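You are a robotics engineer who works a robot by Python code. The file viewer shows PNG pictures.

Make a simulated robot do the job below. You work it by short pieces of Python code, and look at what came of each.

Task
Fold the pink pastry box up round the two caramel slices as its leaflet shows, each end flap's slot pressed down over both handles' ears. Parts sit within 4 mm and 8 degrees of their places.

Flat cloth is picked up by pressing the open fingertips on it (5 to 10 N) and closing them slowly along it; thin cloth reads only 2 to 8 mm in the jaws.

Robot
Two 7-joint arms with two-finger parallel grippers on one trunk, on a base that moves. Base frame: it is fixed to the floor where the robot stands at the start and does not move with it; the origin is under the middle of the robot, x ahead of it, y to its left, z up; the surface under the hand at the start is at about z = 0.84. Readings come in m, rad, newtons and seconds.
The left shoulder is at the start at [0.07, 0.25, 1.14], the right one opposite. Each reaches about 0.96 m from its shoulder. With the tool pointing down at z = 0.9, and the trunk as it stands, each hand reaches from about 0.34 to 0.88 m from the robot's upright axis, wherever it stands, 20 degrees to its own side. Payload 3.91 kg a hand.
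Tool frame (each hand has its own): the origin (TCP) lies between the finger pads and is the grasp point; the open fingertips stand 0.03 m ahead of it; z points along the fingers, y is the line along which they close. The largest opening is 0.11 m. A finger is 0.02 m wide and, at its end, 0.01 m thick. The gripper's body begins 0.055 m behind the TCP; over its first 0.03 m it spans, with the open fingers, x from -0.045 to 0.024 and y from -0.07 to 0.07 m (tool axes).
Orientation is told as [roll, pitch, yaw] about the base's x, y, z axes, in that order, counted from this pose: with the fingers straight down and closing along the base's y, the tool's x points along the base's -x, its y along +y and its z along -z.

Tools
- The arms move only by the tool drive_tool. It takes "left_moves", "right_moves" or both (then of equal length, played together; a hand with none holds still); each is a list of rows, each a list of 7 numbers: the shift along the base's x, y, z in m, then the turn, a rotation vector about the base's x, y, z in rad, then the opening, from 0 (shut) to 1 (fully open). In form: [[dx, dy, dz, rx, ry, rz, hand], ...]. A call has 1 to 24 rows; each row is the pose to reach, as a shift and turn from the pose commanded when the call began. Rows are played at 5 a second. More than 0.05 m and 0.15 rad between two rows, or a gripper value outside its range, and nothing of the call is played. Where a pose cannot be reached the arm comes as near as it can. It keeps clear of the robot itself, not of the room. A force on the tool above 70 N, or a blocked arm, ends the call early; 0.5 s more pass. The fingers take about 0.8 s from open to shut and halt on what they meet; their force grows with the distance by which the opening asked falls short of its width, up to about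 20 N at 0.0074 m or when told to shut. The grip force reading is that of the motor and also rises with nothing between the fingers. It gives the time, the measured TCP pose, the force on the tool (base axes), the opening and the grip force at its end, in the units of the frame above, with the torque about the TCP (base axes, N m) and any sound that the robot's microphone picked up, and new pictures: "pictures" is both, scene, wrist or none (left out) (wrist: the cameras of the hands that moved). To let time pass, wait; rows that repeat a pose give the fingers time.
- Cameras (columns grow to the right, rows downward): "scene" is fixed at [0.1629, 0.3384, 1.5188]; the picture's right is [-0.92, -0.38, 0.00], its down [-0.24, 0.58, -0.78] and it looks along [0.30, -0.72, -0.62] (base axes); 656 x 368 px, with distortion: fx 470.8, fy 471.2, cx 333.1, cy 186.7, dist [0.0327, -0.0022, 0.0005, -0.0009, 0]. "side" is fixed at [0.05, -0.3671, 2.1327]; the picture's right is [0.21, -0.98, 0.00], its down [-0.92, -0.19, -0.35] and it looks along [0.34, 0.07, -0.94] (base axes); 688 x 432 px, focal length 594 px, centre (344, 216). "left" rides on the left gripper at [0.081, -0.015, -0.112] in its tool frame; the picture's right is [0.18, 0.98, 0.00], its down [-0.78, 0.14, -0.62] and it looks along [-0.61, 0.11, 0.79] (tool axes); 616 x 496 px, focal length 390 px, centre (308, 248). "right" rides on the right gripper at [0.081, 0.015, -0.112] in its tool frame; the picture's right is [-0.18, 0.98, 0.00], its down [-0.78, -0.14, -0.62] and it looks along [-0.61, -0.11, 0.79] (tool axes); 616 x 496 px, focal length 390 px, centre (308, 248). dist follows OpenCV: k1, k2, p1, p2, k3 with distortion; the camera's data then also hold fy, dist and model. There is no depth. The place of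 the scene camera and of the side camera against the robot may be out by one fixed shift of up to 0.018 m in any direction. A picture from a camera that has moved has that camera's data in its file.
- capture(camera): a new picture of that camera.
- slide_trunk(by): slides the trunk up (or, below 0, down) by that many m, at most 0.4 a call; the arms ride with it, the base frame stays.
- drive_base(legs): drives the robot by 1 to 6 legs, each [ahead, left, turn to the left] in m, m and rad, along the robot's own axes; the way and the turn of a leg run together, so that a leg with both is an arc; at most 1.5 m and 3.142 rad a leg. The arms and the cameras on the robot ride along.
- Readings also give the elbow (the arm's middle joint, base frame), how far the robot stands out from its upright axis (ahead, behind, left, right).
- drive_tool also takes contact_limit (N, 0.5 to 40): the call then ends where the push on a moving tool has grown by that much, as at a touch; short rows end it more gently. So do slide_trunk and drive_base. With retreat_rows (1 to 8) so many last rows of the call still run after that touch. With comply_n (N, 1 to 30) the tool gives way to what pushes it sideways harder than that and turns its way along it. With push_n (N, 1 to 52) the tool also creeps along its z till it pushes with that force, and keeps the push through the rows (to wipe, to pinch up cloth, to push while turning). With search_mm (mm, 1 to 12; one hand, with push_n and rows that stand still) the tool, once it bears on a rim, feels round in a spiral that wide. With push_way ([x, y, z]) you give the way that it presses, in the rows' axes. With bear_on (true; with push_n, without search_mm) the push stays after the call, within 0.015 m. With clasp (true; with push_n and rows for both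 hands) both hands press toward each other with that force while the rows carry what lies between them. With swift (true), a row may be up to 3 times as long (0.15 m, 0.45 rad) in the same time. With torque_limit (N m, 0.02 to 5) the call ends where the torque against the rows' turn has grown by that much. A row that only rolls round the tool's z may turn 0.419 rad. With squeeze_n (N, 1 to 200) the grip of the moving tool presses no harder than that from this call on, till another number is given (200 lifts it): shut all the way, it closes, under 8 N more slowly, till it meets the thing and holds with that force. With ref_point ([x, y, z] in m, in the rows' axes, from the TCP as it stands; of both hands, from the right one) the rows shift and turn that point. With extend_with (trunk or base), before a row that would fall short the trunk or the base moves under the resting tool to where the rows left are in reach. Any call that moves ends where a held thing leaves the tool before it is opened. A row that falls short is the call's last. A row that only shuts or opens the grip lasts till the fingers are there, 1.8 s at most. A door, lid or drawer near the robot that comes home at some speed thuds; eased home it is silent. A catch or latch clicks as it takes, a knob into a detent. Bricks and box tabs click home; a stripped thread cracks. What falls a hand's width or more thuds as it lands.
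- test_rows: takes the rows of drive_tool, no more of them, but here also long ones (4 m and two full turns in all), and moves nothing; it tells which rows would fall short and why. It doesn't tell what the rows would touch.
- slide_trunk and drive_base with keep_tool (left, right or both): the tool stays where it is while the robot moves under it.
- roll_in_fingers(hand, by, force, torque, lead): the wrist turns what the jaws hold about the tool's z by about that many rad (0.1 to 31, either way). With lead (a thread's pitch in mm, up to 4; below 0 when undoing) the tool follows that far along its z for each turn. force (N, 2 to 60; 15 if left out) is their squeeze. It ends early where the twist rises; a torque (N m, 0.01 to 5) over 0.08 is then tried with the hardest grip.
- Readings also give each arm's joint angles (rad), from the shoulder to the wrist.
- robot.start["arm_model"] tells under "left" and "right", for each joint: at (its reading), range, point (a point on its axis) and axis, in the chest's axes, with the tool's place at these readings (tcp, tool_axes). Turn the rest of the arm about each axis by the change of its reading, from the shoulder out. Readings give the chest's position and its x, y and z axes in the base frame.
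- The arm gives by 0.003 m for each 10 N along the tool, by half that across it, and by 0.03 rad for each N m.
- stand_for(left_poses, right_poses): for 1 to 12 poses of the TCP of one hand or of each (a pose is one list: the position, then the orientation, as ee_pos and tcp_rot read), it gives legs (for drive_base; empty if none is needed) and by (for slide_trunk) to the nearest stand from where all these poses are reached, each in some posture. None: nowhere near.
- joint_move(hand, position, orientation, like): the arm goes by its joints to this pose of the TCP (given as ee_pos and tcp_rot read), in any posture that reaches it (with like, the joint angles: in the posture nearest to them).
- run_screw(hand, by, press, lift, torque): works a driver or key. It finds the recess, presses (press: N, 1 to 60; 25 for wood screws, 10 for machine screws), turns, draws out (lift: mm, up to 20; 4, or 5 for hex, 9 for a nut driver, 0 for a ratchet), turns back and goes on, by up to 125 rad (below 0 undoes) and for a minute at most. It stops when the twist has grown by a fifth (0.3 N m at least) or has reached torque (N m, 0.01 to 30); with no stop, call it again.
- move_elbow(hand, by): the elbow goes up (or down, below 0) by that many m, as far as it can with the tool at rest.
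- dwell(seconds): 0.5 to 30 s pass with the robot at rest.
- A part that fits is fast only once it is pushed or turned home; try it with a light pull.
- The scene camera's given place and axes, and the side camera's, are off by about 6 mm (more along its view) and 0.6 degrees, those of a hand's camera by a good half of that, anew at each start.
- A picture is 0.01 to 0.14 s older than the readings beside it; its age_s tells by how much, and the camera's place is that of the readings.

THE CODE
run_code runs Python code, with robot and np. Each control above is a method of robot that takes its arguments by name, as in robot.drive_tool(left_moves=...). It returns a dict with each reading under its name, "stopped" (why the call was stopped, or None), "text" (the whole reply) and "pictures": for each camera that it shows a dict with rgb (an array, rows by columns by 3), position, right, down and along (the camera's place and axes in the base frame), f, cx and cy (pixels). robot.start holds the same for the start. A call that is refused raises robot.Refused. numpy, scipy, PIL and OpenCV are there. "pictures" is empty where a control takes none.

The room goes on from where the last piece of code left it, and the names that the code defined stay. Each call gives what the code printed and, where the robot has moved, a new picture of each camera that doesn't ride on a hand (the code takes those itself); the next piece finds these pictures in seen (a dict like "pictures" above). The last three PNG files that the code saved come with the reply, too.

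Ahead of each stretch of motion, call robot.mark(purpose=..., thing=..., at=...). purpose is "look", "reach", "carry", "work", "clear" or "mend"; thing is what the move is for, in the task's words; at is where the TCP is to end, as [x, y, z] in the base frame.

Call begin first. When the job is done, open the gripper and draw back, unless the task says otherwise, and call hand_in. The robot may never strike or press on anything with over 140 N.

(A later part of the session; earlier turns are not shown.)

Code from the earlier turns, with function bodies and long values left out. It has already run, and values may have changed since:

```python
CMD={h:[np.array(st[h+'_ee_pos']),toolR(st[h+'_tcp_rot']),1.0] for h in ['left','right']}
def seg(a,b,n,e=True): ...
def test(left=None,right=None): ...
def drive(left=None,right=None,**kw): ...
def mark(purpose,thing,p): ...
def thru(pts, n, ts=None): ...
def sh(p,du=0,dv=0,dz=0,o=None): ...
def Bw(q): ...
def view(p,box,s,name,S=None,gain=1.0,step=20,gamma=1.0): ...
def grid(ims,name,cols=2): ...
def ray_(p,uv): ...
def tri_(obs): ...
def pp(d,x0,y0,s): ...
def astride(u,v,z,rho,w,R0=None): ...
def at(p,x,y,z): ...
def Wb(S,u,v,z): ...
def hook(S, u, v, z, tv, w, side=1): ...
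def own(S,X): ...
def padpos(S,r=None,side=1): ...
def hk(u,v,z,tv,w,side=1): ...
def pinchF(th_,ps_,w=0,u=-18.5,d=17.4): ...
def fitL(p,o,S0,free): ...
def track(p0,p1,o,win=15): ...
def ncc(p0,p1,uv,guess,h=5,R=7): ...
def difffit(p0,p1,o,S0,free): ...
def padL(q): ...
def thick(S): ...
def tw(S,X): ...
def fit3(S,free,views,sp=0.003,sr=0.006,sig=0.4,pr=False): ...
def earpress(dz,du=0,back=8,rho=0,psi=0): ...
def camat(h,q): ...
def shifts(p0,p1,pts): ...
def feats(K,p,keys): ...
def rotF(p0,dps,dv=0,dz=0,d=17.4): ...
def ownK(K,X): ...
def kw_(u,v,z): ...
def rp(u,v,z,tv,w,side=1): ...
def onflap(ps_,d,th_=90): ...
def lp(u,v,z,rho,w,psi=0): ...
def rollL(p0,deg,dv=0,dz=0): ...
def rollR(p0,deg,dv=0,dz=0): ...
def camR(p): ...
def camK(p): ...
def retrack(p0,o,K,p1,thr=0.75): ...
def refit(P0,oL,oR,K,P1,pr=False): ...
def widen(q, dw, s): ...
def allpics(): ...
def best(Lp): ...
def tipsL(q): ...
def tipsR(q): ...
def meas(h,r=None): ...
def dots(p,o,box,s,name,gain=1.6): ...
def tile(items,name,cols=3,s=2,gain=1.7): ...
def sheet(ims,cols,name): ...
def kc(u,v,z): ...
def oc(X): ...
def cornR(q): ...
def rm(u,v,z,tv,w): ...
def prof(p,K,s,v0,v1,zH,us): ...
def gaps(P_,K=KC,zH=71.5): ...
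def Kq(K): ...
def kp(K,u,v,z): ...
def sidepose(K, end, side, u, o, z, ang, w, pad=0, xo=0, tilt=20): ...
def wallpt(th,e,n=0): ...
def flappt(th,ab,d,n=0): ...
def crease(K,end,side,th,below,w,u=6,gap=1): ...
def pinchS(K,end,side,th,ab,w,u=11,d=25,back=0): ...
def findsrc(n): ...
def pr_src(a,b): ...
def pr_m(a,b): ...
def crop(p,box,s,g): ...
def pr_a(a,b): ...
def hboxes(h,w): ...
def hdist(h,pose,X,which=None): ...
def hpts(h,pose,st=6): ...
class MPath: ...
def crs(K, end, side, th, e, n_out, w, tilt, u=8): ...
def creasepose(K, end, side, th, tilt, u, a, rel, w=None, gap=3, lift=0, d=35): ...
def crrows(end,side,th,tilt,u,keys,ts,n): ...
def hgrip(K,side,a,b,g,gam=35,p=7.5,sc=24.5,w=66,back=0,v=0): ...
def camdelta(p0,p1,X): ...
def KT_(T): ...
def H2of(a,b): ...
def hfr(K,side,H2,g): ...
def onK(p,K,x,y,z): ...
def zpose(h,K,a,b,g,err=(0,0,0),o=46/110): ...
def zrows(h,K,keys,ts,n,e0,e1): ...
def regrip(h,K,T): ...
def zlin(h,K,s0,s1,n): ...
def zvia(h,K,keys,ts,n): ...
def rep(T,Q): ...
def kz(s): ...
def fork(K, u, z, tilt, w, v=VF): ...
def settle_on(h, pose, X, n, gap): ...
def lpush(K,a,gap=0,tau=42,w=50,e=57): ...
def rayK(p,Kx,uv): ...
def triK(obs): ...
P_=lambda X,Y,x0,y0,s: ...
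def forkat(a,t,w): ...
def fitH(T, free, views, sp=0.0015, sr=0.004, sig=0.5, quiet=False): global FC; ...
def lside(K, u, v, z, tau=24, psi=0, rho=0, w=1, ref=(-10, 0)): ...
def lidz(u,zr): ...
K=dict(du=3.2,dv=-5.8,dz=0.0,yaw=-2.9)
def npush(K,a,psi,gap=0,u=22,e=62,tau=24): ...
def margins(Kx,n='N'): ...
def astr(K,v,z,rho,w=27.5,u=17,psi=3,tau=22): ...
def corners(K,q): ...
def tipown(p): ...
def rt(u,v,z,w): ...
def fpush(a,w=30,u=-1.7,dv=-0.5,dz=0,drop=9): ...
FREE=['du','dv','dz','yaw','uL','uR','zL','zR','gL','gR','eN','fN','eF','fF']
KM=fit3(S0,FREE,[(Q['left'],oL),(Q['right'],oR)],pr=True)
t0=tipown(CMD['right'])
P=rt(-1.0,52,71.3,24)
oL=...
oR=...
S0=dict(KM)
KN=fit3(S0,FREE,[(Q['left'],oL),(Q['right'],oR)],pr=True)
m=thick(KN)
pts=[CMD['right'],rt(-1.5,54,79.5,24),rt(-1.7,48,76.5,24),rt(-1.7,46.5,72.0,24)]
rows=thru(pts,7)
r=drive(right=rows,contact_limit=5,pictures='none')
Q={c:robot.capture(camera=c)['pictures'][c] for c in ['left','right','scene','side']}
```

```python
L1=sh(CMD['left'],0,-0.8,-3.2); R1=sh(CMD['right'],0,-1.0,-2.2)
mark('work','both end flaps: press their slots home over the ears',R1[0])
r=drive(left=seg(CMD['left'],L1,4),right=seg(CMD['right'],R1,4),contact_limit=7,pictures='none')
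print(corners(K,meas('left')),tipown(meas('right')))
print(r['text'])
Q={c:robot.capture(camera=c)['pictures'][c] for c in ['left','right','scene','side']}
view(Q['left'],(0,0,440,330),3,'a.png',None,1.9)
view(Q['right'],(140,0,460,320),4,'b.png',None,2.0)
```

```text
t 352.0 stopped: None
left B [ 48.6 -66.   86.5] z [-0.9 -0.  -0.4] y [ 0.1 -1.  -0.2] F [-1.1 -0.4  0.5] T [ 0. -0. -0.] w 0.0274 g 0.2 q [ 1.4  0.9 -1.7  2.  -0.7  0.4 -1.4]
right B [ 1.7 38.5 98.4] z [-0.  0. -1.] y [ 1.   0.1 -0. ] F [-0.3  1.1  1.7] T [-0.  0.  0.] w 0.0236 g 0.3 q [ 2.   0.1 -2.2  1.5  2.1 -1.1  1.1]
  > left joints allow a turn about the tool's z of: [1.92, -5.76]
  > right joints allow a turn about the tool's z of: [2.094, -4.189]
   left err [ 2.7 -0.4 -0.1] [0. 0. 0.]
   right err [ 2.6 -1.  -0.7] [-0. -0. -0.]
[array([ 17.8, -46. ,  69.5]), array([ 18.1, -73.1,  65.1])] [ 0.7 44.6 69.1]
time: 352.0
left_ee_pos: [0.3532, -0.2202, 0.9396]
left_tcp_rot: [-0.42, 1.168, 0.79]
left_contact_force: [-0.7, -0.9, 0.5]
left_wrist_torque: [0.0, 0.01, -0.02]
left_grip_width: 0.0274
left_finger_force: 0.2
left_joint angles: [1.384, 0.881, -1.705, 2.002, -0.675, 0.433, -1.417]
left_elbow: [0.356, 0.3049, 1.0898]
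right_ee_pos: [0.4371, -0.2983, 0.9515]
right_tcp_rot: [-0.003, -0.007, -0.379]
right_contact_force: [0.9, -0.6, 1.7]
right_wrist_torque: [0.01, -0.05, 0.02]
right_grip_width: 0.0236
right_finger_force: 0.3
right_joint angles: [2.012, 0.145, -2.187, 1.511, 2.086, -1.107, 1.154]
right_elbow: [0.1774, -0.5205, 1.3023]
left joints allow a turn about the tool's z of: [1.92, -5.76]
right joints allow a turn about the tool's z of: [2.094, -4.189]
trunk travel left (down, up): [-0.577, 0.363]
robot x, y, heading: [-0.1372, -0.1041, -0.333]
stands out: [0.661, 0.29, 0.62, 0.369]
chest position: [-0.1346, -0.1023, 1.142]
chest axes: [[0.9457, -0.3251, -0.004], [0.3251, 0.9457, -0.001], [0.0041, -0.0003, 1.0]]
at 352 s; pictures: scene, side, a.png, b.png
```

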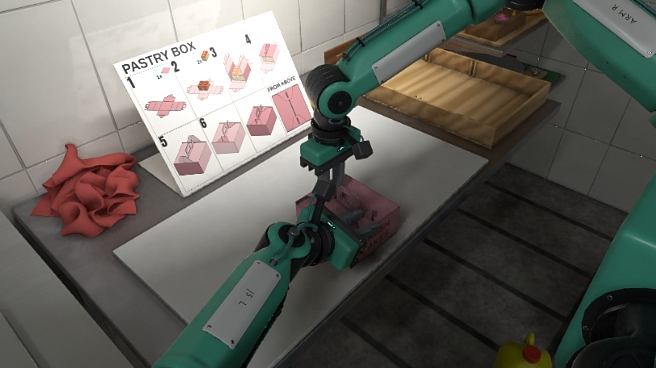

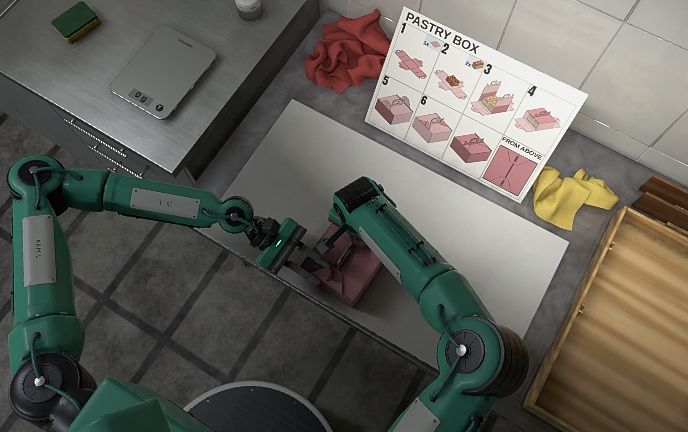

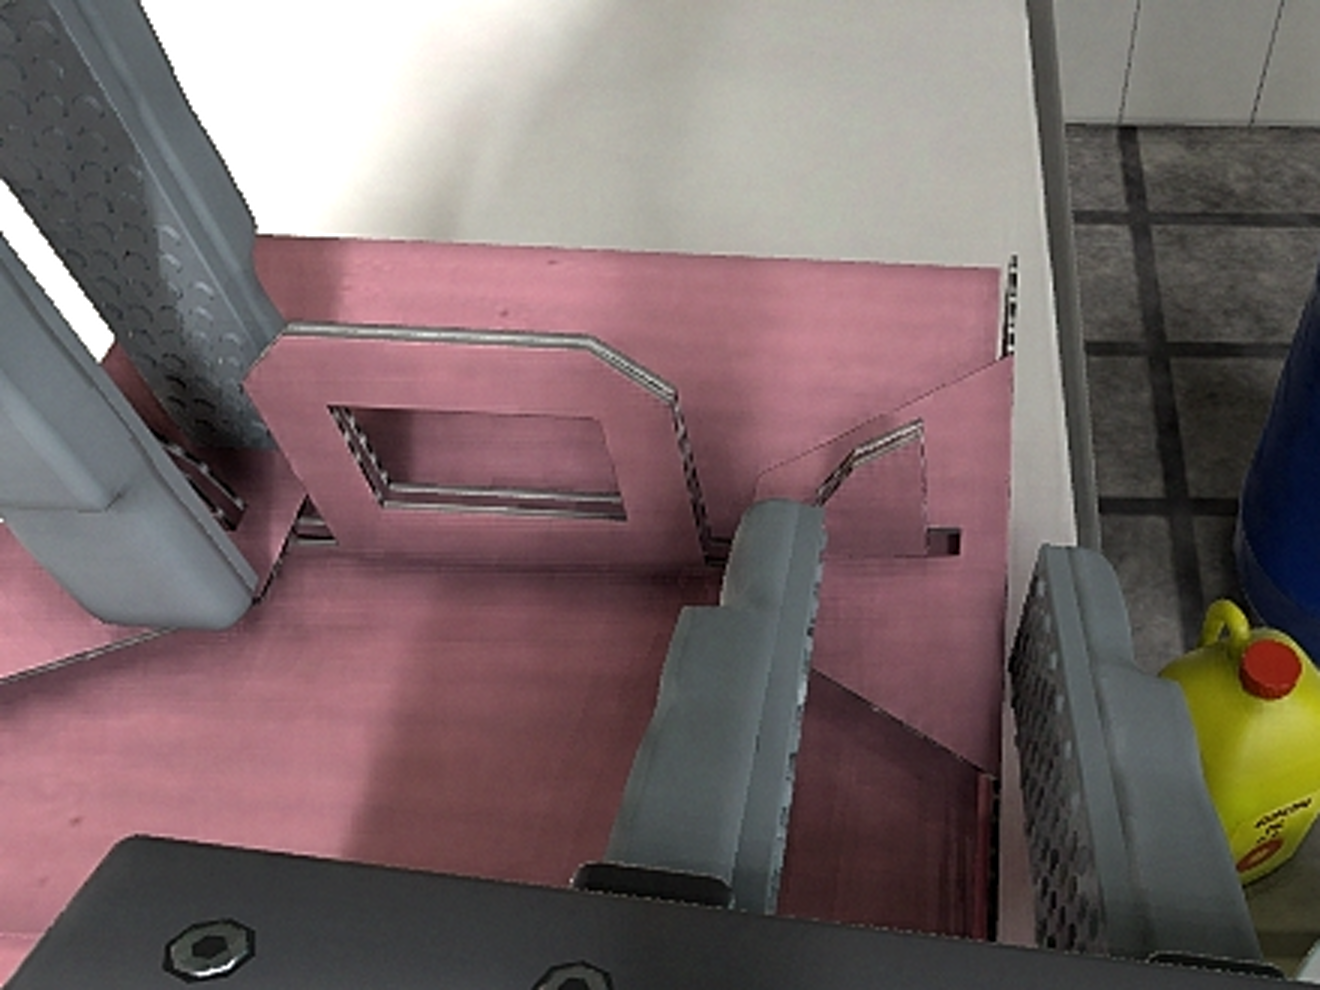

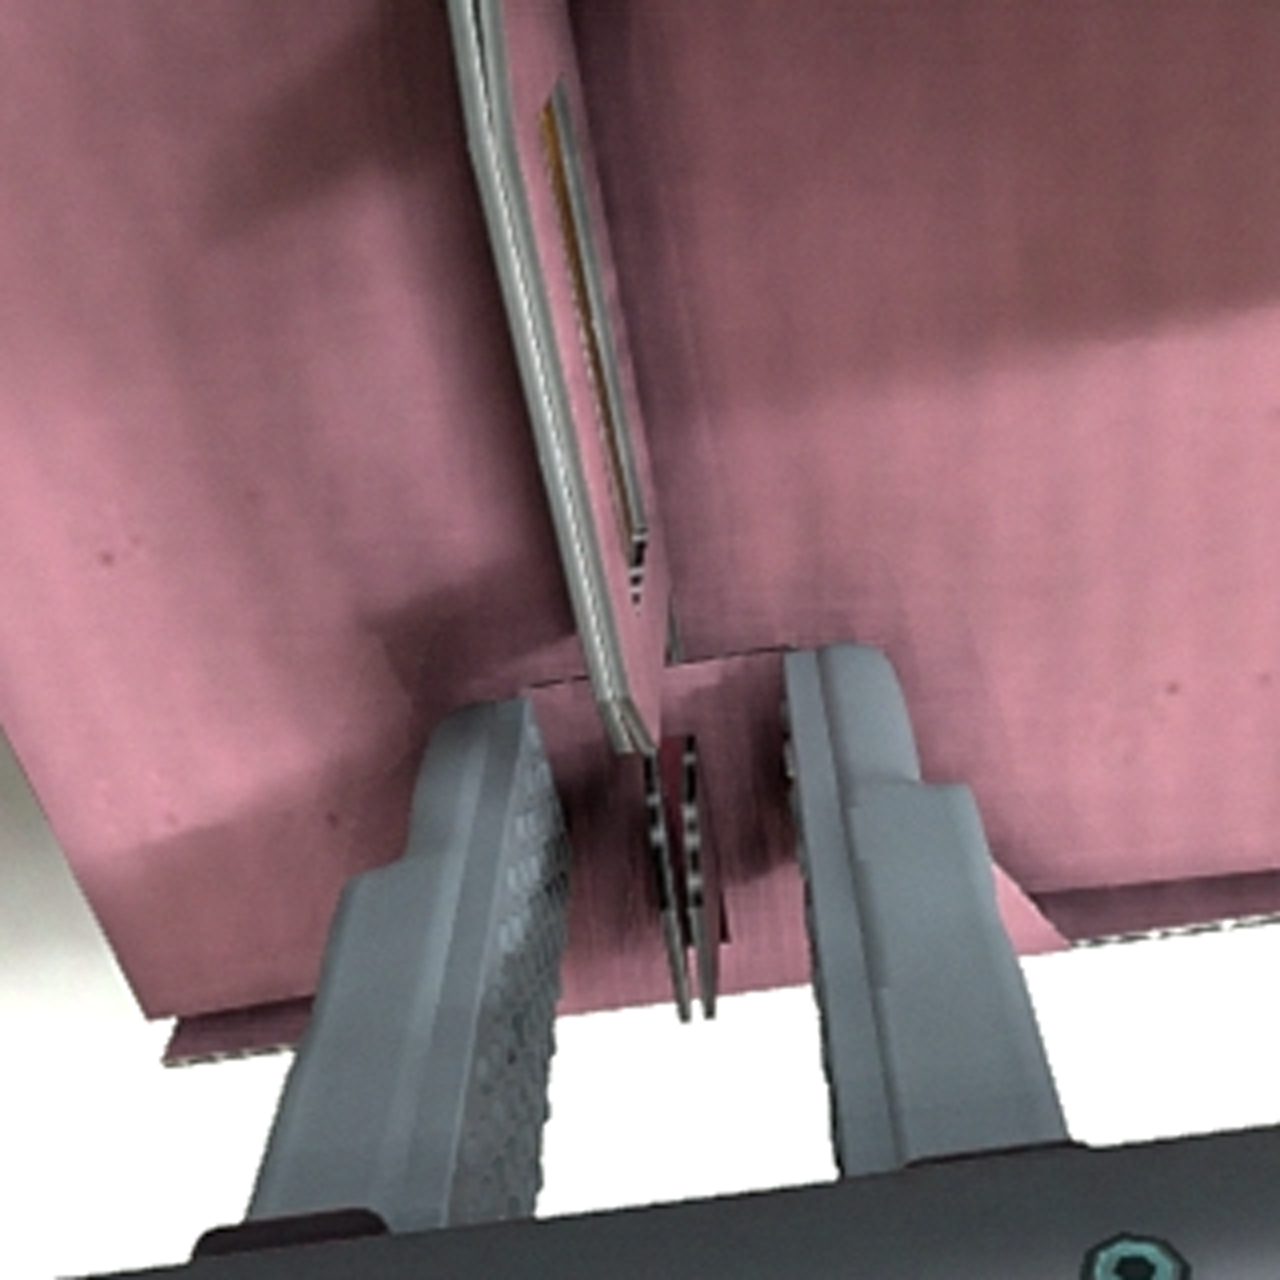

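```python
l0=CMD['left']; r0=CMD['right']
o=36/110
lrows=[sh(l0,0,-2.2,0.3,32/110),sh(l0,0,-4.3,1.0,o),sh(l0,0,-4.6,2.5,o),sh(l0,0.5,-4.6,4.5,o),sh(l0,1.5,-4.6,7.5,o),sh(l0,4,-3,12,o),sh(l0,10,2,19,o),sh(l0,18,9,27,o),sh(l0,26,16,34,o),sh(l0,31,20,38,o)]
rrows=[sh(r0,0,0,dz,oo/110) for dz,oo in ((0.5,24),(1.3,24),(2.7,24),(4.7,24),(8,24),(14,28),(25,36),(38,44),(50,50),(57,54))]
print(test(left=lrows,right=rrows),[hh(a,b) for a,b in zip(lrows,rrows)])
print([corners(K,q) for q in lrows[-4:]])
```

```text
every row is in reach [30.3, 31.9, 32.1, 32.3, 32.9, 33.7, 36.5, 42.6, 50.6, 50.0]
[[array([ 25. , -39.6,  89.5]), array([ 25.5, -75.1,  83.5])], [array([ 33.4, -33. ,  97.5]), array([ 33.8, -68.5,  91.5])], [array([ 41.7, -26.4, 104.5]), array([ 42.2, -61.9,  98.5])], [array([ 46.9, -22.7, 108.5]), array([ 47.4, -58.2, 102.5])]]
at 352 s; pictures: scene, side
```

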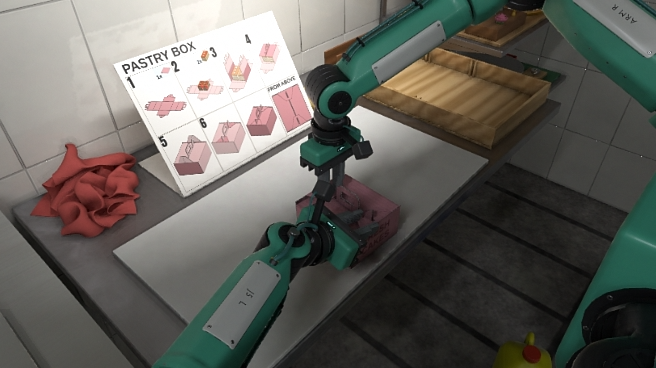

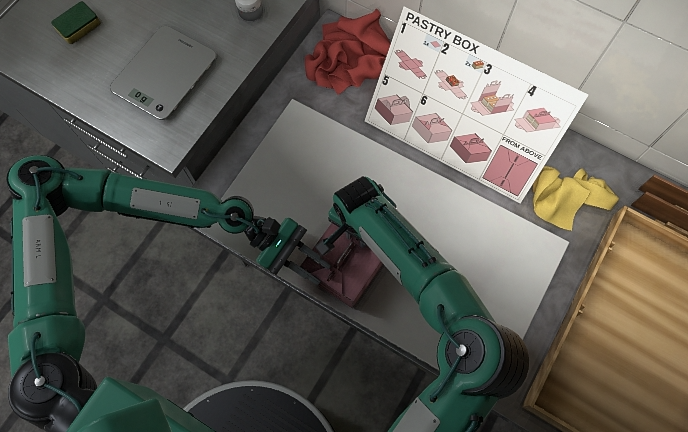

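```python
mark('clear','pastry box',rrows[-1][0])
r=drive(left=lrows,right=rrows,pictures='none')
d=robot.dwell(seconds=2)
print([l for l in d['text'].split('\n') if 'force' in l or 'sound' in l or 'click' in l])
Q={c:robot.capture(camera=c)['pictures'][c] for c in ['left','right','scene','side']}
view(Q['left'],(0,60,440,360),3,'a.png',None,1.9)
view(Q['right'],(150,0,450,260),4,'b.png',None,2.0)
```

```text
t 354.4 stopped: None
left B [ 78.6 -47.  127.1] z [-0.9 -0.  -0.4] y [ 0.1 -1.  -0.2] F [-0.  -0.3  0.2] T [ 0. -0. -0.] w 0.0358 g 0.2 q [ 1.4  0.9 -1.6  2.  -0.6  0.6 -1.4]
right B [  2.   38.7 157.7] z [-0.  0. -1.] y [ 1.  0. -0.] F [ 0.6  1.1 -0.1] T [-0.  0. -0.] w 0.0535 g 0.1 q [ 2.1  0.2 -2.1  1.5  2.1 -1.2  1.1]
  > left joints allow a turn about the tool's z of: [1.92, -5.411]
  > right joints allow a turn about the tool's z of: [2.094, -4.189]
   left err [ 1.6 -1.4  2.5] [ 0.  0. -0.]
   right err [ 2.8 -0.9  1.6] [-0. -0.  0.]
['left_contact_force: [-0.1, -0.1, 0.8]', 'left_mean force: [0.07, -0.08, 0.06]', 'left_finger_force: 0.1', 'right_contact_force: [0.5, 0.2, 0.2]', 'right_mean force: [-0.05, 0.02, -0.08]', 'right_finger_force: 0.0']
at 356 s; pictures: scene, side, a.png, b.png
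```

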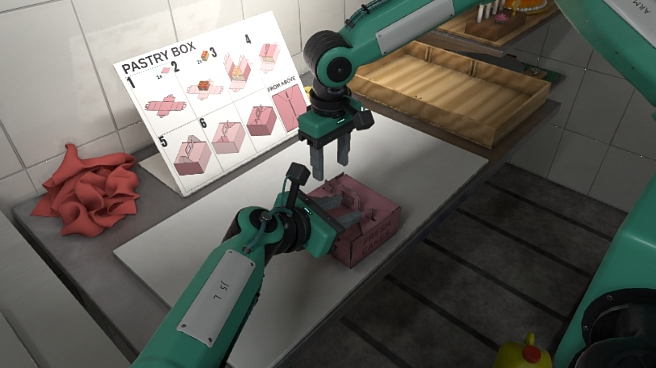

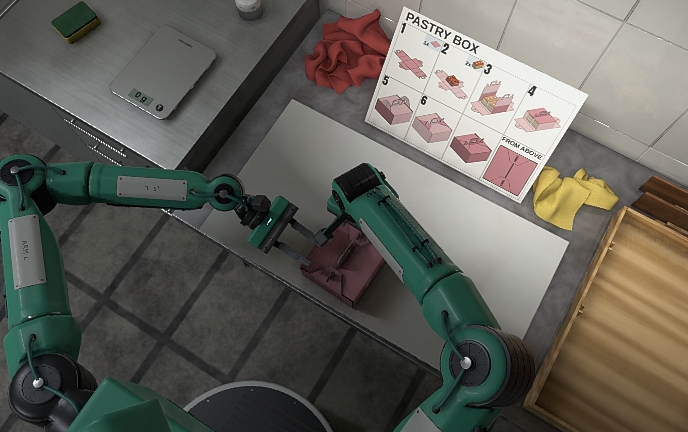

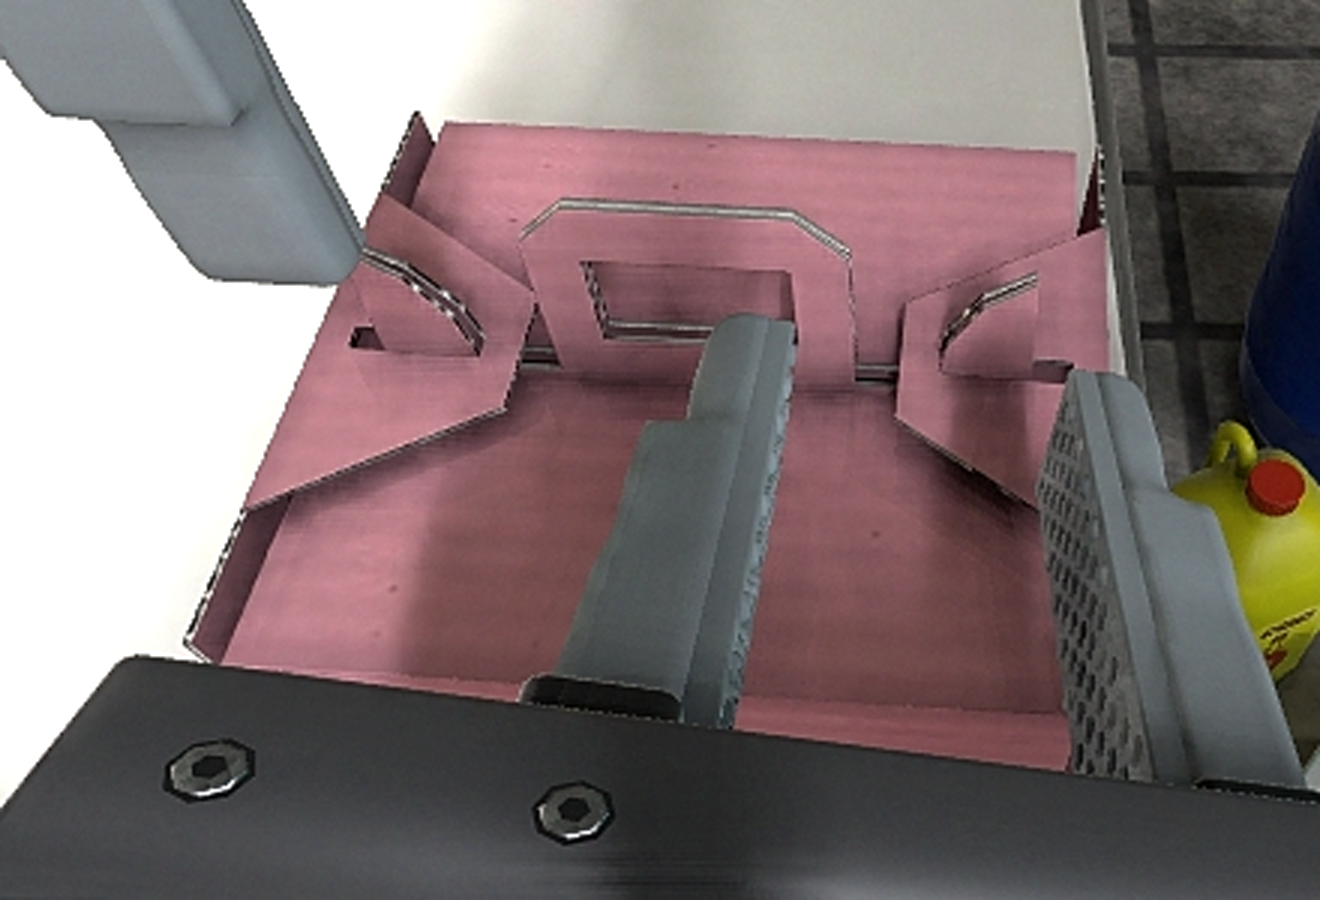

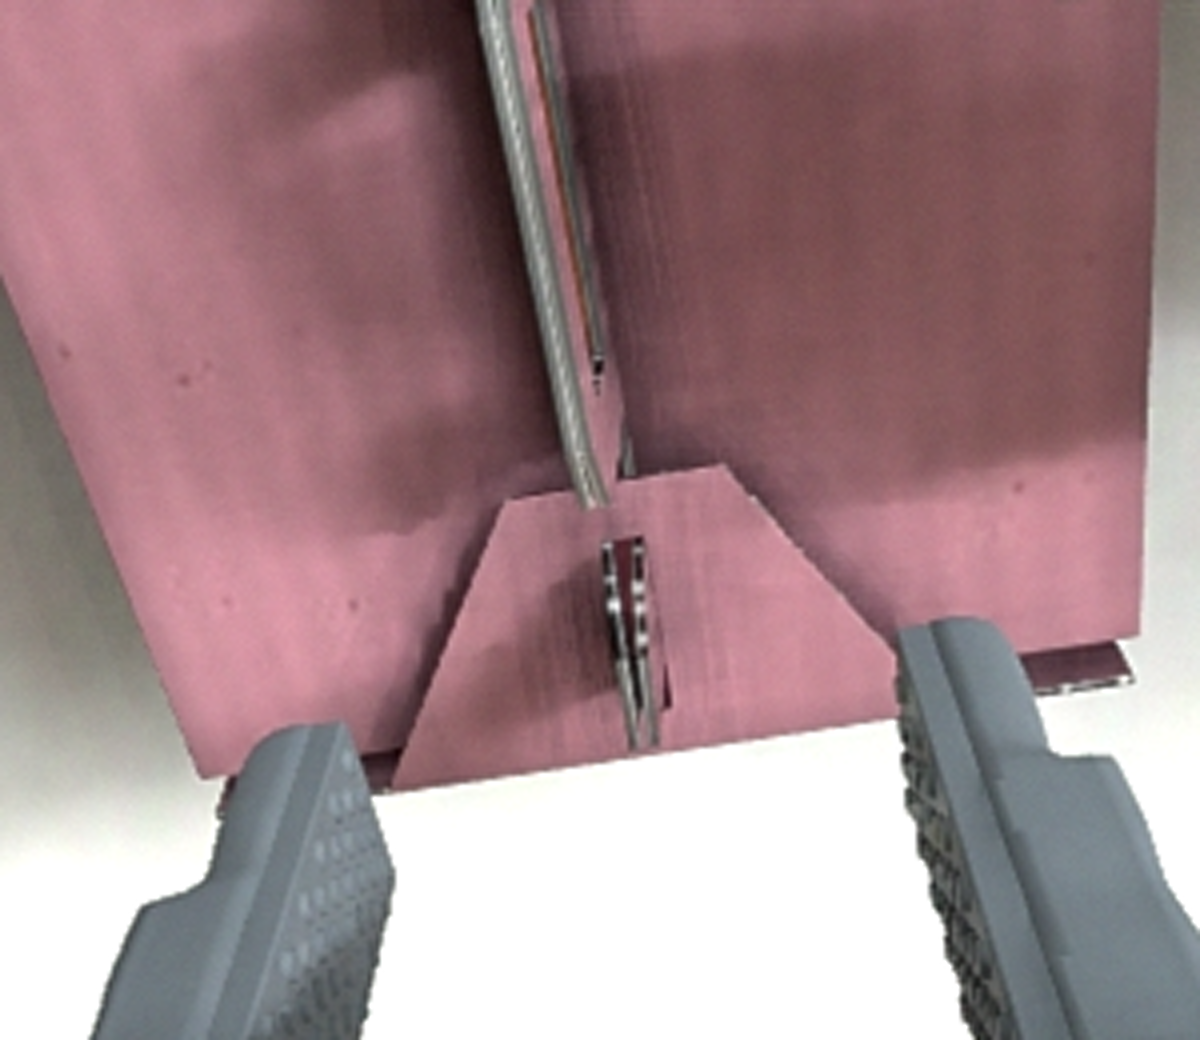

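```python
QA=Q
view(Q['left'],(50,85,230,295),6,'a.png',None,2.0)
view(Q['left'],(230,85,390,255),7,'b.png',None,2.0)
view(Q['right'],(190,100,440,215),6,'c.png',None,2.0)
```

```text
at 356 s; pictures: a.png, b.png, c.png
```

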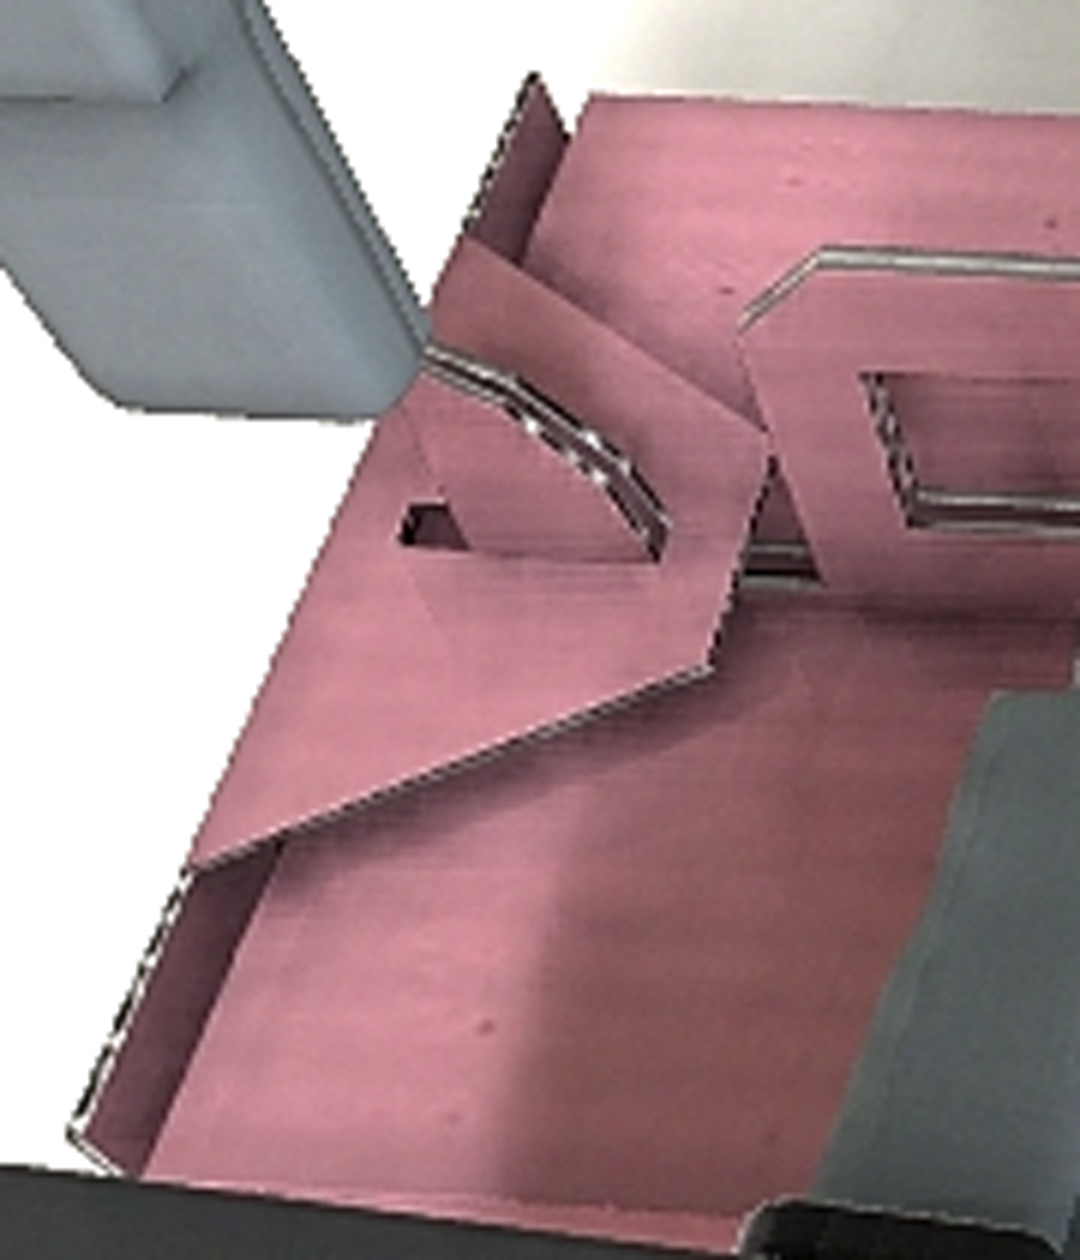

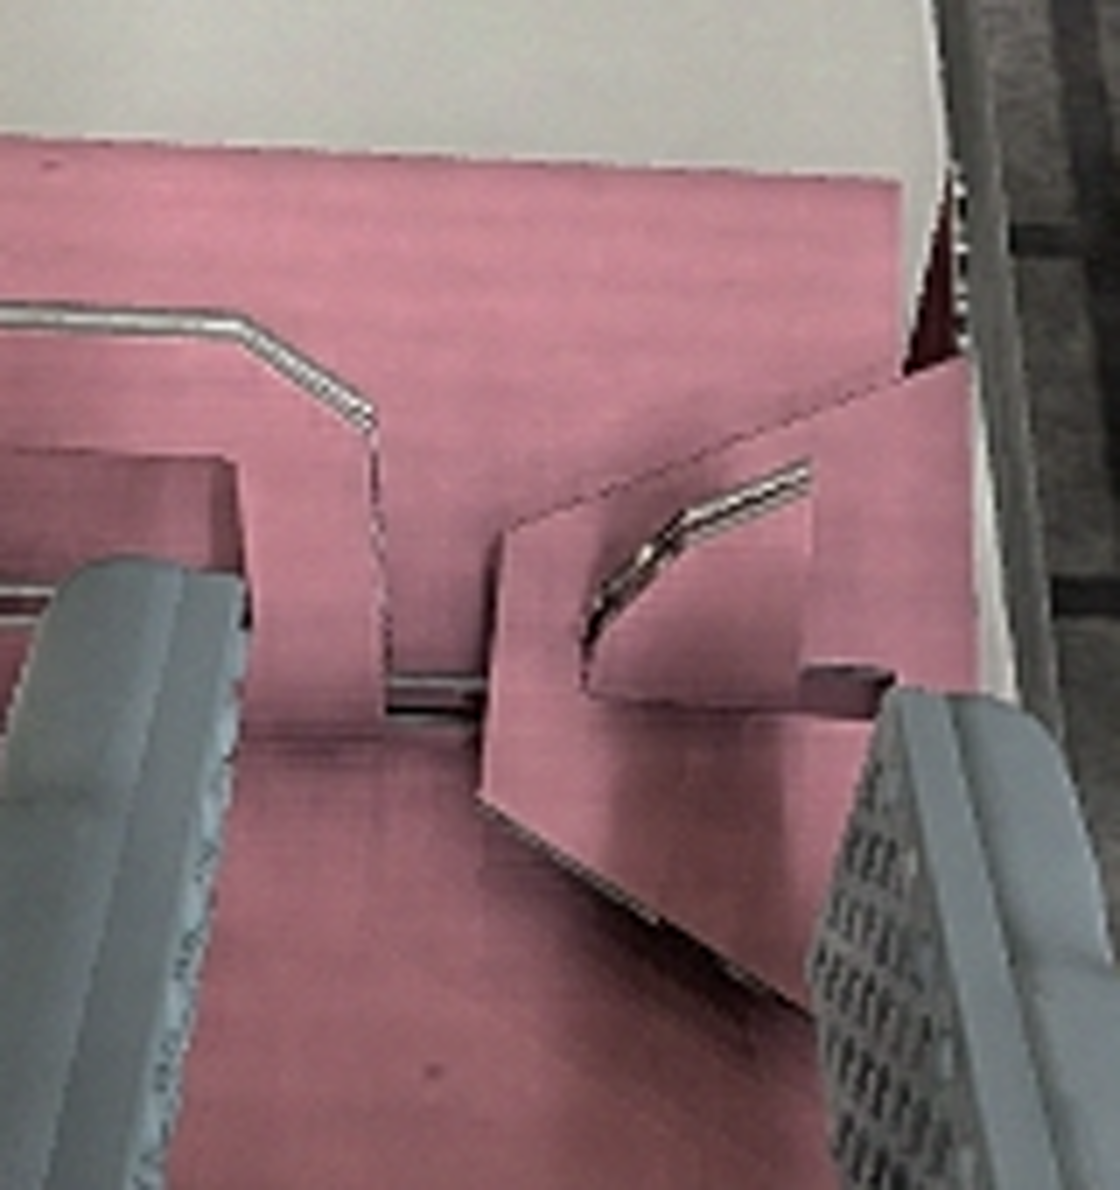

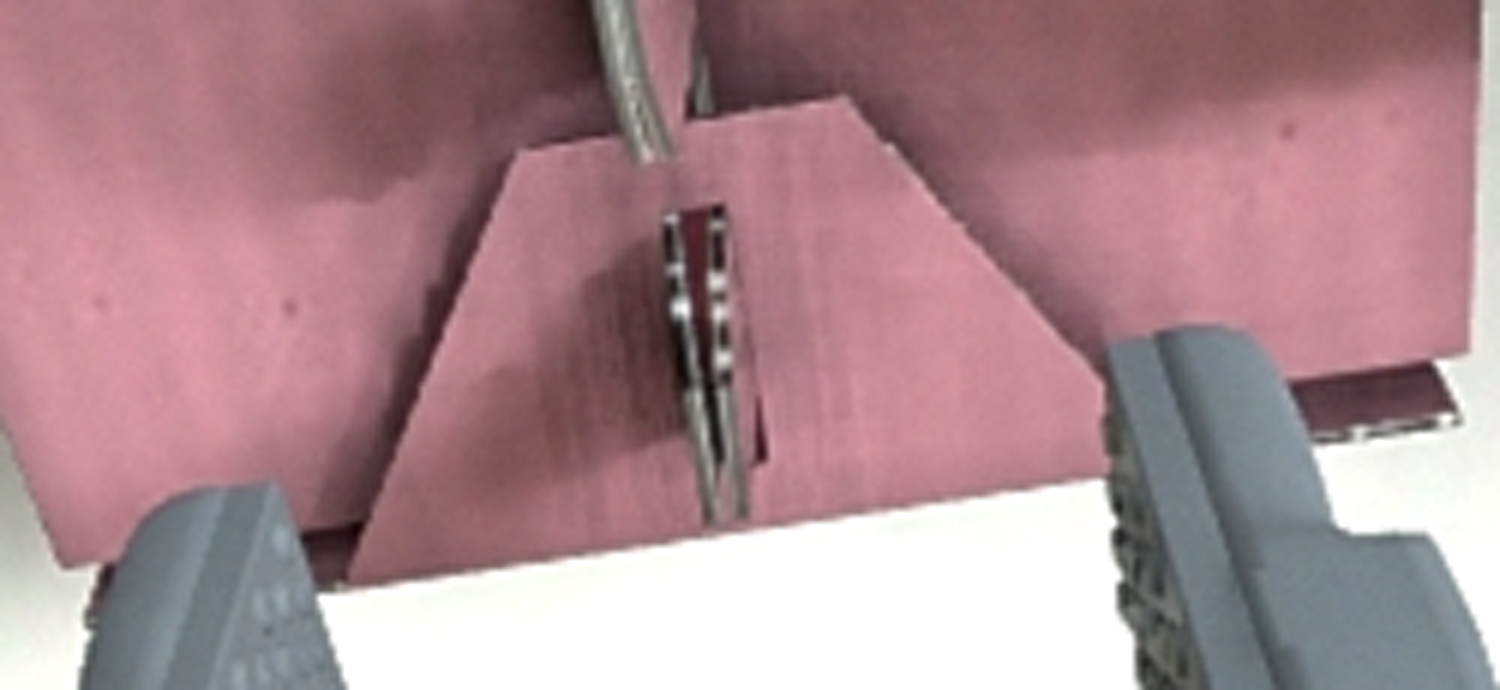

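```python
oL=pp({('w',-1,1,1):(590,93),('ew',-1,1,0):(535,72),('fb',-1,1,1):(464,236),('fb',1,1,1):(190,868),('ew',1,1,0):(72,1137),('ft',1,1,1):(706,663),
('s0',1,1,1):(398,545),('s0',-1,1,1):(410,506),('s1',1,1,1):(657,562),('top',1,1,1):(820,272),('hole1',1,1,1):(860,373),('hole0',1,1,1):(908,531),('w',1,1,1):(146,1172)},50,85,6)
oL.update(pp({('w',-1,-1,1):(902,182),('ew',-1,-1,0):(957,168),('fb',-1,-1,1):(966,355),('ft',-1,-1,1):(503,532),('ft',1,-1,1):(480,793),('ear',1,-1,1):(810,494),('ear',-1,-1,1):(809,463),
('top',1,-1,1):(238,342),('hole1',1,-1,1):(236,458),('s1',1,-1,1):(586,695),('s0',-1,-1,1):(894,673)},230,85,7))
oR=pp({('ft',-1,1,1):(518,152),('ft',1,1,1):(845,96),('fb',-1,1,1):(346,585),('s1',-1,1,1):(661,213),('s1',1,1,1):(724,203),('s0',1,1,1):(768,461),
('ear',-1,1,1):(704,526),('ear',1,1,1):(750,520),('ch',-1,1,1):(637,167),('ch',1,1,1):(676,161),('w',-1,1,1):(61,570),('w',1,1,1):(1469,350),('ew',1,1,0):(1462,419)},190,100,6)
S0=dict(KN); S0.update(eF=88,fF=180,eN=88,fN=180)
KP=fit3(S0,FREE,[(Q['left'],oL),(Q['right'],oR)],pr=True)
def report(S):
    N=dict(S); N.update(uL=0.9,uR=0.9,zL=67.3,zR=67.3,gL=90,gR=90,eN=90,eF=90,fN=180,fF=180)
    a=thick(S); b=thick(N)
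    for nm,keys in {'wall':lambda e:[('b',1,e),('b',-1,e),('ew',1,e),('ew',-1,e)],'flap':lambda e:[('fb',1,e),('fb',-1,e),('ft',1,e),('ft',-1,e)]}.items():
        for e in (-1,1):
            D=np.array([a[k][0]-b[k][0] for k in keys(e)]); print(nm,e,'centre',D.mean(0),'max',np.linalg.norm(D,axis=1).max().round(1))
    for s in (1,-1):
        for nm,keys in {'side':[('b',s,1),('w',s,1)],'lid':[('w',s,1),('hroot',s,1)],'handle':[('hroot',s,1),('top',s,1)]}.items():
            D=np.array([a[k][0]-b[k][0] for k in keys]); print(nm,s,'centre',D.mean(0),'max',np.linalg.norm(D,axis=1).max().round(1))
report(KP)
```

```text
rms 0.55 {'du': '3.3+-2.2', 'dv': '-6.8+-2.2', 'dz': '1.1+-2.2', 'yaw': '-3.3+-0.3', 'uL': '1.7+-0.3', 'uR': '3.3+-0.3', 'zL': '66.6+-0.3', 'zR': '66.7+-0.3', 'gL': '91.7+-0.5', 'gR': '94.1+-0.7', 'eN': '86.8+-0.1', 'fN': '176.6+-0.5', 'eF': '87.7+-0.1', 'fF': '180.8+-0.4'} [-0.4 -0.3 -0.2 -0.1  1.   0.1  0.4  0.3  0.2 -0.4 -0.4 -0.1]
[(('fb', 1, 1, 1), [-0.9, -0.5]), (('s0', -1, 1, 1), [1.1, -0.6]), (('s1', 1, 1, 1), [1.6, 0.0]), (('w', 1, 1, 1), [0.4, 1.5]), (('w', -1, -1, 1), [-1.1, 0.4]), (('s1', 1, -1, 1), [-1.5, -0.3]), (('fb', -1, 1, 1), [0.2, 1.1])]
wall -1 centre [ 0.  -2.  -0.1] max 4.1
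wall 1 centre [ 0.   1.4 -0. ] max 2.9
flap -1 centre [ 0.  -4.1  1. ] max 4.7
flap 1 centre [ 0.   2.9 -0.3] max 2.9
side 1 centre [ 0.4  0.  -0. ] max 0.8
lid 1 centre [ 0.8  0.  -0.3] max 1.0
handle 1 centre [ 0.1  0.  -0.7] max 1.0
side -1 centre [-1.2  0.  -0. ] max 2.4
lid -1 centre [-2.3  0.  -0.3] max 2.4
handle -1 centre [-0.8  0.  -0.7] max 2.3
at 356 s; pictures: none, as the robot has not moved
```

```python
PN=astr(K,-49,70.3,10,w=36,u=13.5)
pts=[CMD['left'],astr(K,-41,94,10,w=36,u=29),astr(K,-48,84,10,w=36,u=18.5),astr(K,-49,78,10,w=36,u=14)]
rows=thru(pts,6)
rows2=seg(rows[-1],PN,5)
print(test(left=rows+rows2))
for q in rows+rows2: print(corners(K,q),hh(q,CMD['right']))
mark('mend','near end flap: press its slot down over the ears again',PN[0])
r=drive(left=rows,pictures='none')
print(corners(K,meas('left')))
if not r['stopped']:
    r=drive(left=rows2,contact_limit=6,pictures='none')
print(corners(K,meas('left')))
Q={c:robot.capture(camera=c)['pictures'][c] for c in ['left','right','scene','side']}
view(Q['left'],(0,0,440,330),3,'a.png',None,1.9)
view(Q['right'],(190,100,440,215),6,'c.png',None,2.0)
```

```text
every row is in reach
[array([ 36.8, -33.5, 100.7]), array([ 37.3, -69. ,  94.8])] 54.7
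[array([ 29., -41.,  94.]), array([ 29.5, -76.5,  88.2])] 56.3
[array([ 22.9, -45.5,  88.5]), array([ 23.4, -81.1,  82.7])] 55.8
[array([ 18.5, -48. ,  84. ]), array([ 19. , -83.5,  78.2])] 56.3
[array([ 15.7, -48.9,  80.6]), array([ 16.2, -84.4,  74.8])] 56.9
[array([ 14., -49.,  78.]), array([ 14.5, -84.5,  72.2])] 56.7
[array([ 13.9, -49. ,  76.8]), array([ 14.4, -84.5,  71. ])] 56.6
[array([ 13.8, -49. ,  75.1]), array([ 14.3, -84.5,  69.3])] 56.5
[array([ 13.7, -49. ,  73.2]), array([ 14.2, -84.5,  67.4])] 56.5
[array([ 13.6, -49. ,  71.5]), array([ 14.1, -84.5,  65.7])] 56.5
[array([ 13.5, -49. ,  70.3]), array([ 14. , -84.5,  64.5])] 56.6
t 358.1 stopped: None
left B [ 46.5 -74.2  94.3] z [-0.9  0.  -0.4] y [ 0.1 -1.  -0.1] F [ 0.4 -0.3 -0.3] T [ 0. -0.  0.] w 0.0358 g 0.0 q [ 1.5  0.9 -1.8  2.  -0.7  0.4 -1.3]
  > left joints allow a turn about the tool's z of: [1.92, -5.76]
   left err [ 1.6 -0.6 -0.4] [0. 0. 0.]
[array([ 15.8, -49.9,  77.1]), array([ 16.1, -85.3,  71.8])]
t 359.3 stopped: None
left B [ 45.3 -75.6  87.1] z [-0.9  0.  -0.4] y [ 0.1 -1.  -0.2] F [-0.5  0.3  1.1] T [-0.  -0.1  0. ] w 0.0356 g 0.5 q [ 1.4  0.9 -1.8  2.  -0.7  0.4 -1.4]
  > left joints allow a turn about the tool's z of: [1.92, -5.76]
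   left err [ 0.8 -2.   0.1] [0. 0. 0.]
[array([ 14.4, -51.3,  69.9]), array([ 14.9, -86.5,  64.5])]
at 359 s; pictures: scene, side, a.png, c.png
```

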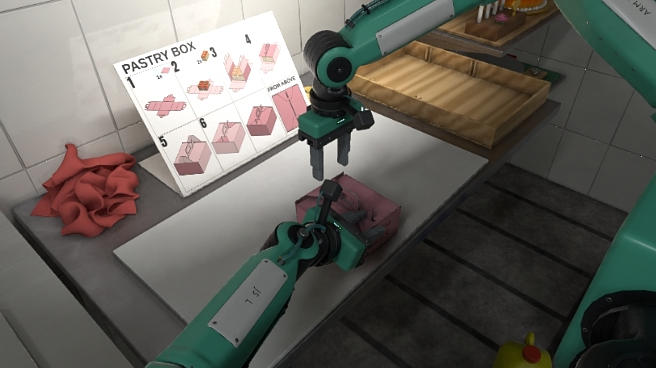

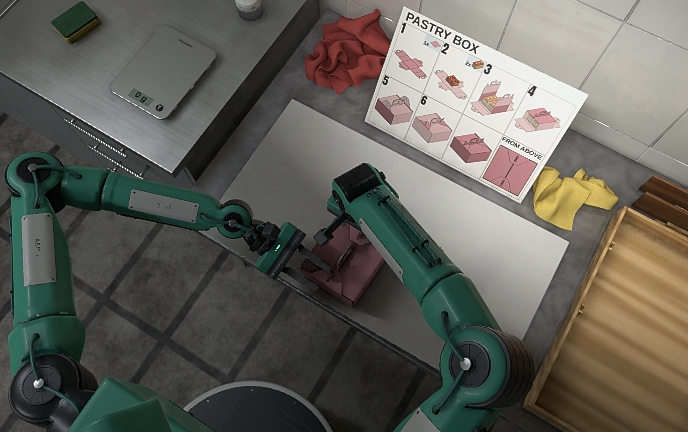

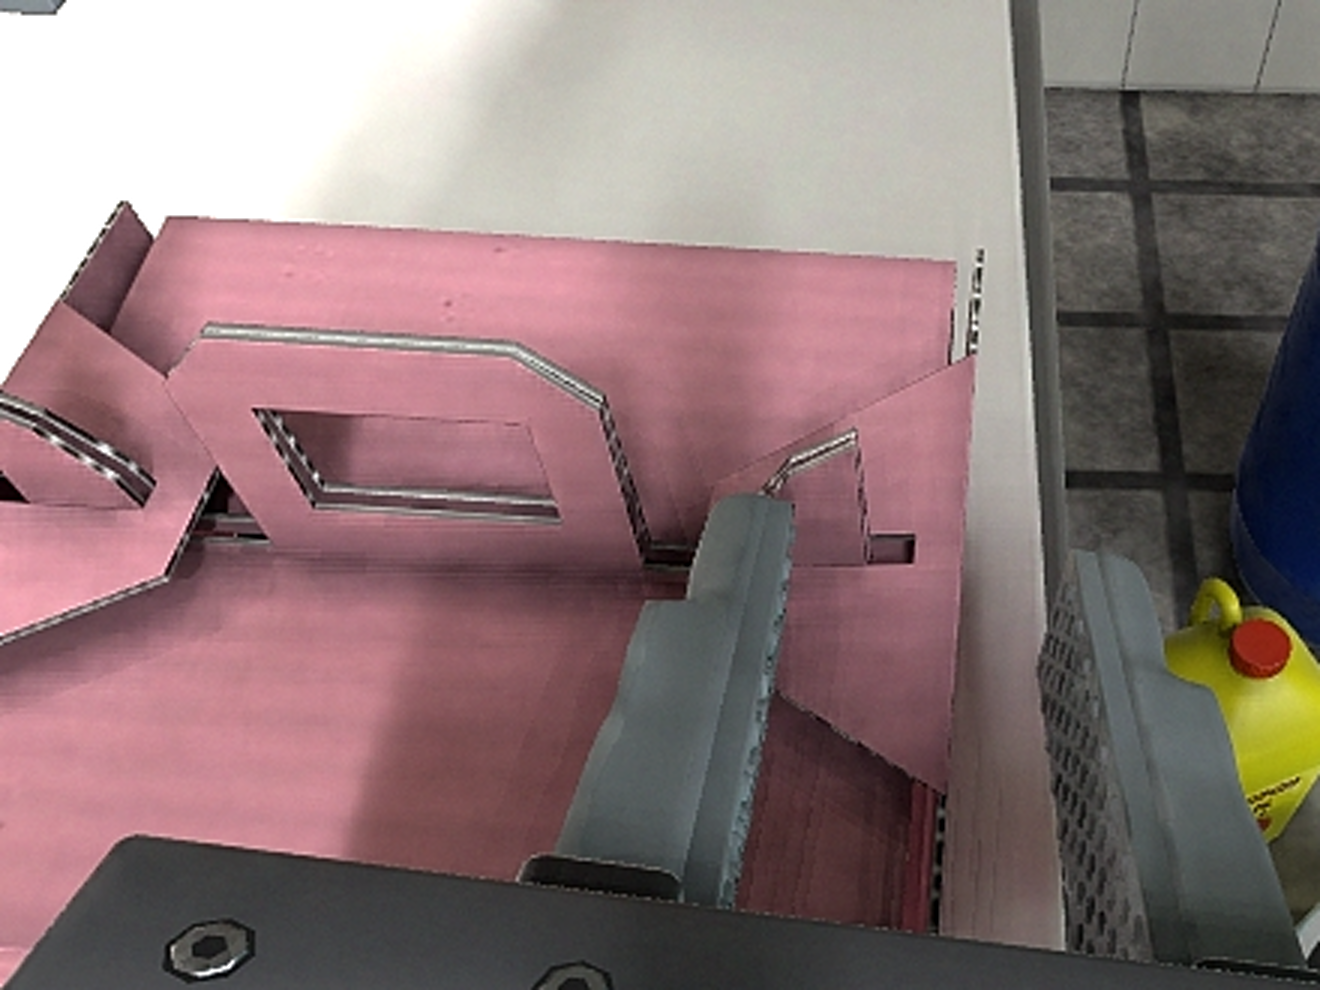

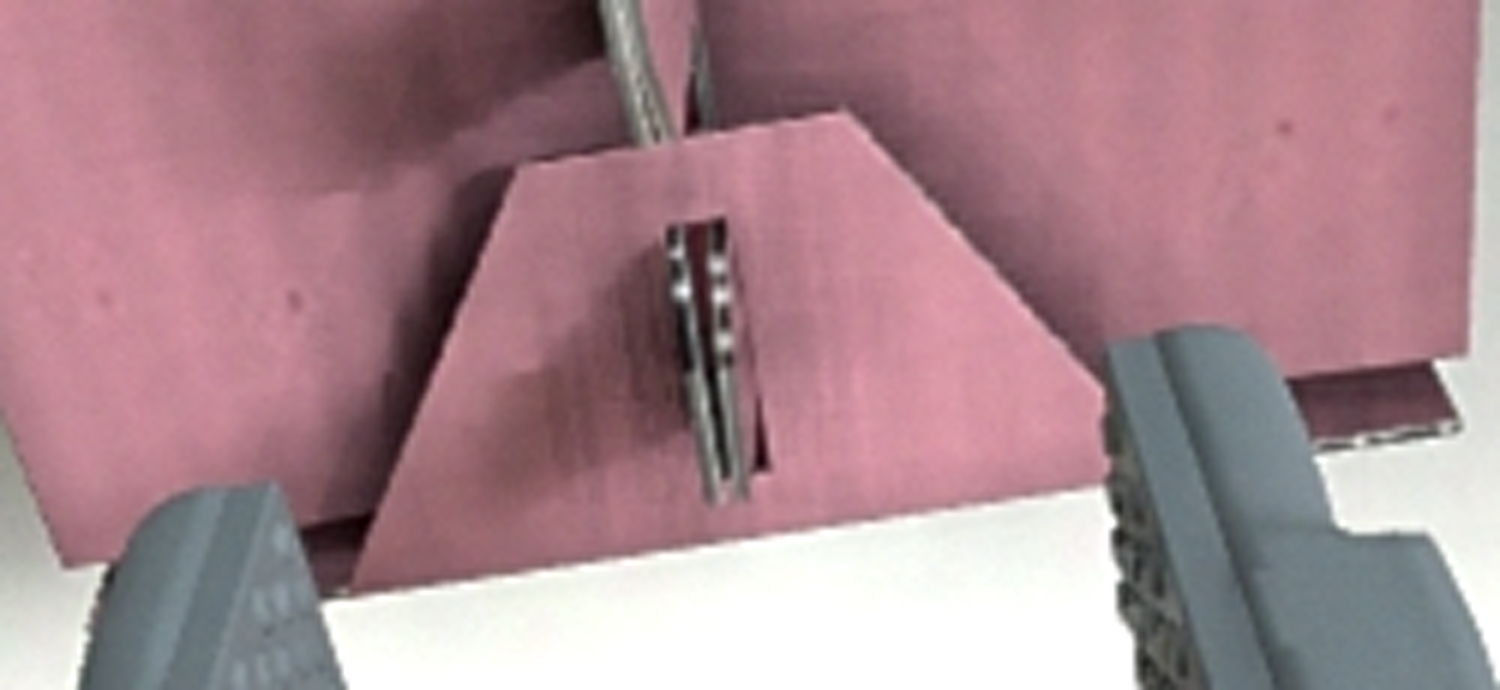

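```python
print(tipown(CMD['right']))
PF=rt(-2.0,45.5,70.2,24)
rows=[rt(-2.0,45.5,z,w) for z,w in ((121,46),(110,36),(98,28),(87,24),(80,24),(77,24))]
rows2=seg(rows[-1],PF,5)
print(test(right=rows+rows2),[hh(CMD['left'],q) for q in rows+rows2])
mark('mend','far end flap: press its slot down over the ears again',PF[0])
r=drive(right=rows,pictures='none')
print(tipown(meas('right')))
if not r['stopped']:
    r=drive(right=rows2,contact_limit=6,pictures='none')
print(tipown(meas('right')))
Q={c:robot.capture(camera=c)['pictures'][c] for c in ['left','right','scene','side']}
view(Q['left'],(0,0,440,330),3,'a.png',None,1.9)
view(Q['right'],(140,0,460,320),4,'b.png',None,2.0)
```

```text
[ -1.8  45.5 126.8]
every row is in reach [58.5, 52.3, 47.6, 43.0, 38.4, 36.7, 36.1, 35.3, 34.5, 33.8, 33.4]
t 360.8 stopped: None
right B [  2.1  40.2 106.5] z [-0.  0. -1.] y [ 1.   0.1 -0. ] F [ 0.2  0.2 -0.6] T [-0.  0.  0.] w 0.0241 g 0.0 q [ 2.   0.1 -2.2  1.5  2.1 -1.1  1.1]
  > right joints allow a turn about the tool's z of: [2.094, -4.189]
   right err [3.2 0.7 0.2] [-0. -0. -0.]
[ 1.  46.2 77.2]
t 362.1 stopped: None
right B [ 1.1 38.4 99. ] z [-0.  0. -1.] y [ 1.   0.1 -0. ] F [ 0.7 -0.5  1.1] T [0.  0.1 0. ] w 0.0244 g 0.7 q [ 2.   0.1 -2.2  1.5  2.1 -1.1  1.1]
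  > right joints allow a turn about the tool's z of: [2.094, -4.189]
   right err [ 2.2 -1.1 -0.5] [-0. -0. -0.]
[ 0.1 44.5 69.7]
at 362 s; pictures: scene, side, a.png, b.png
```

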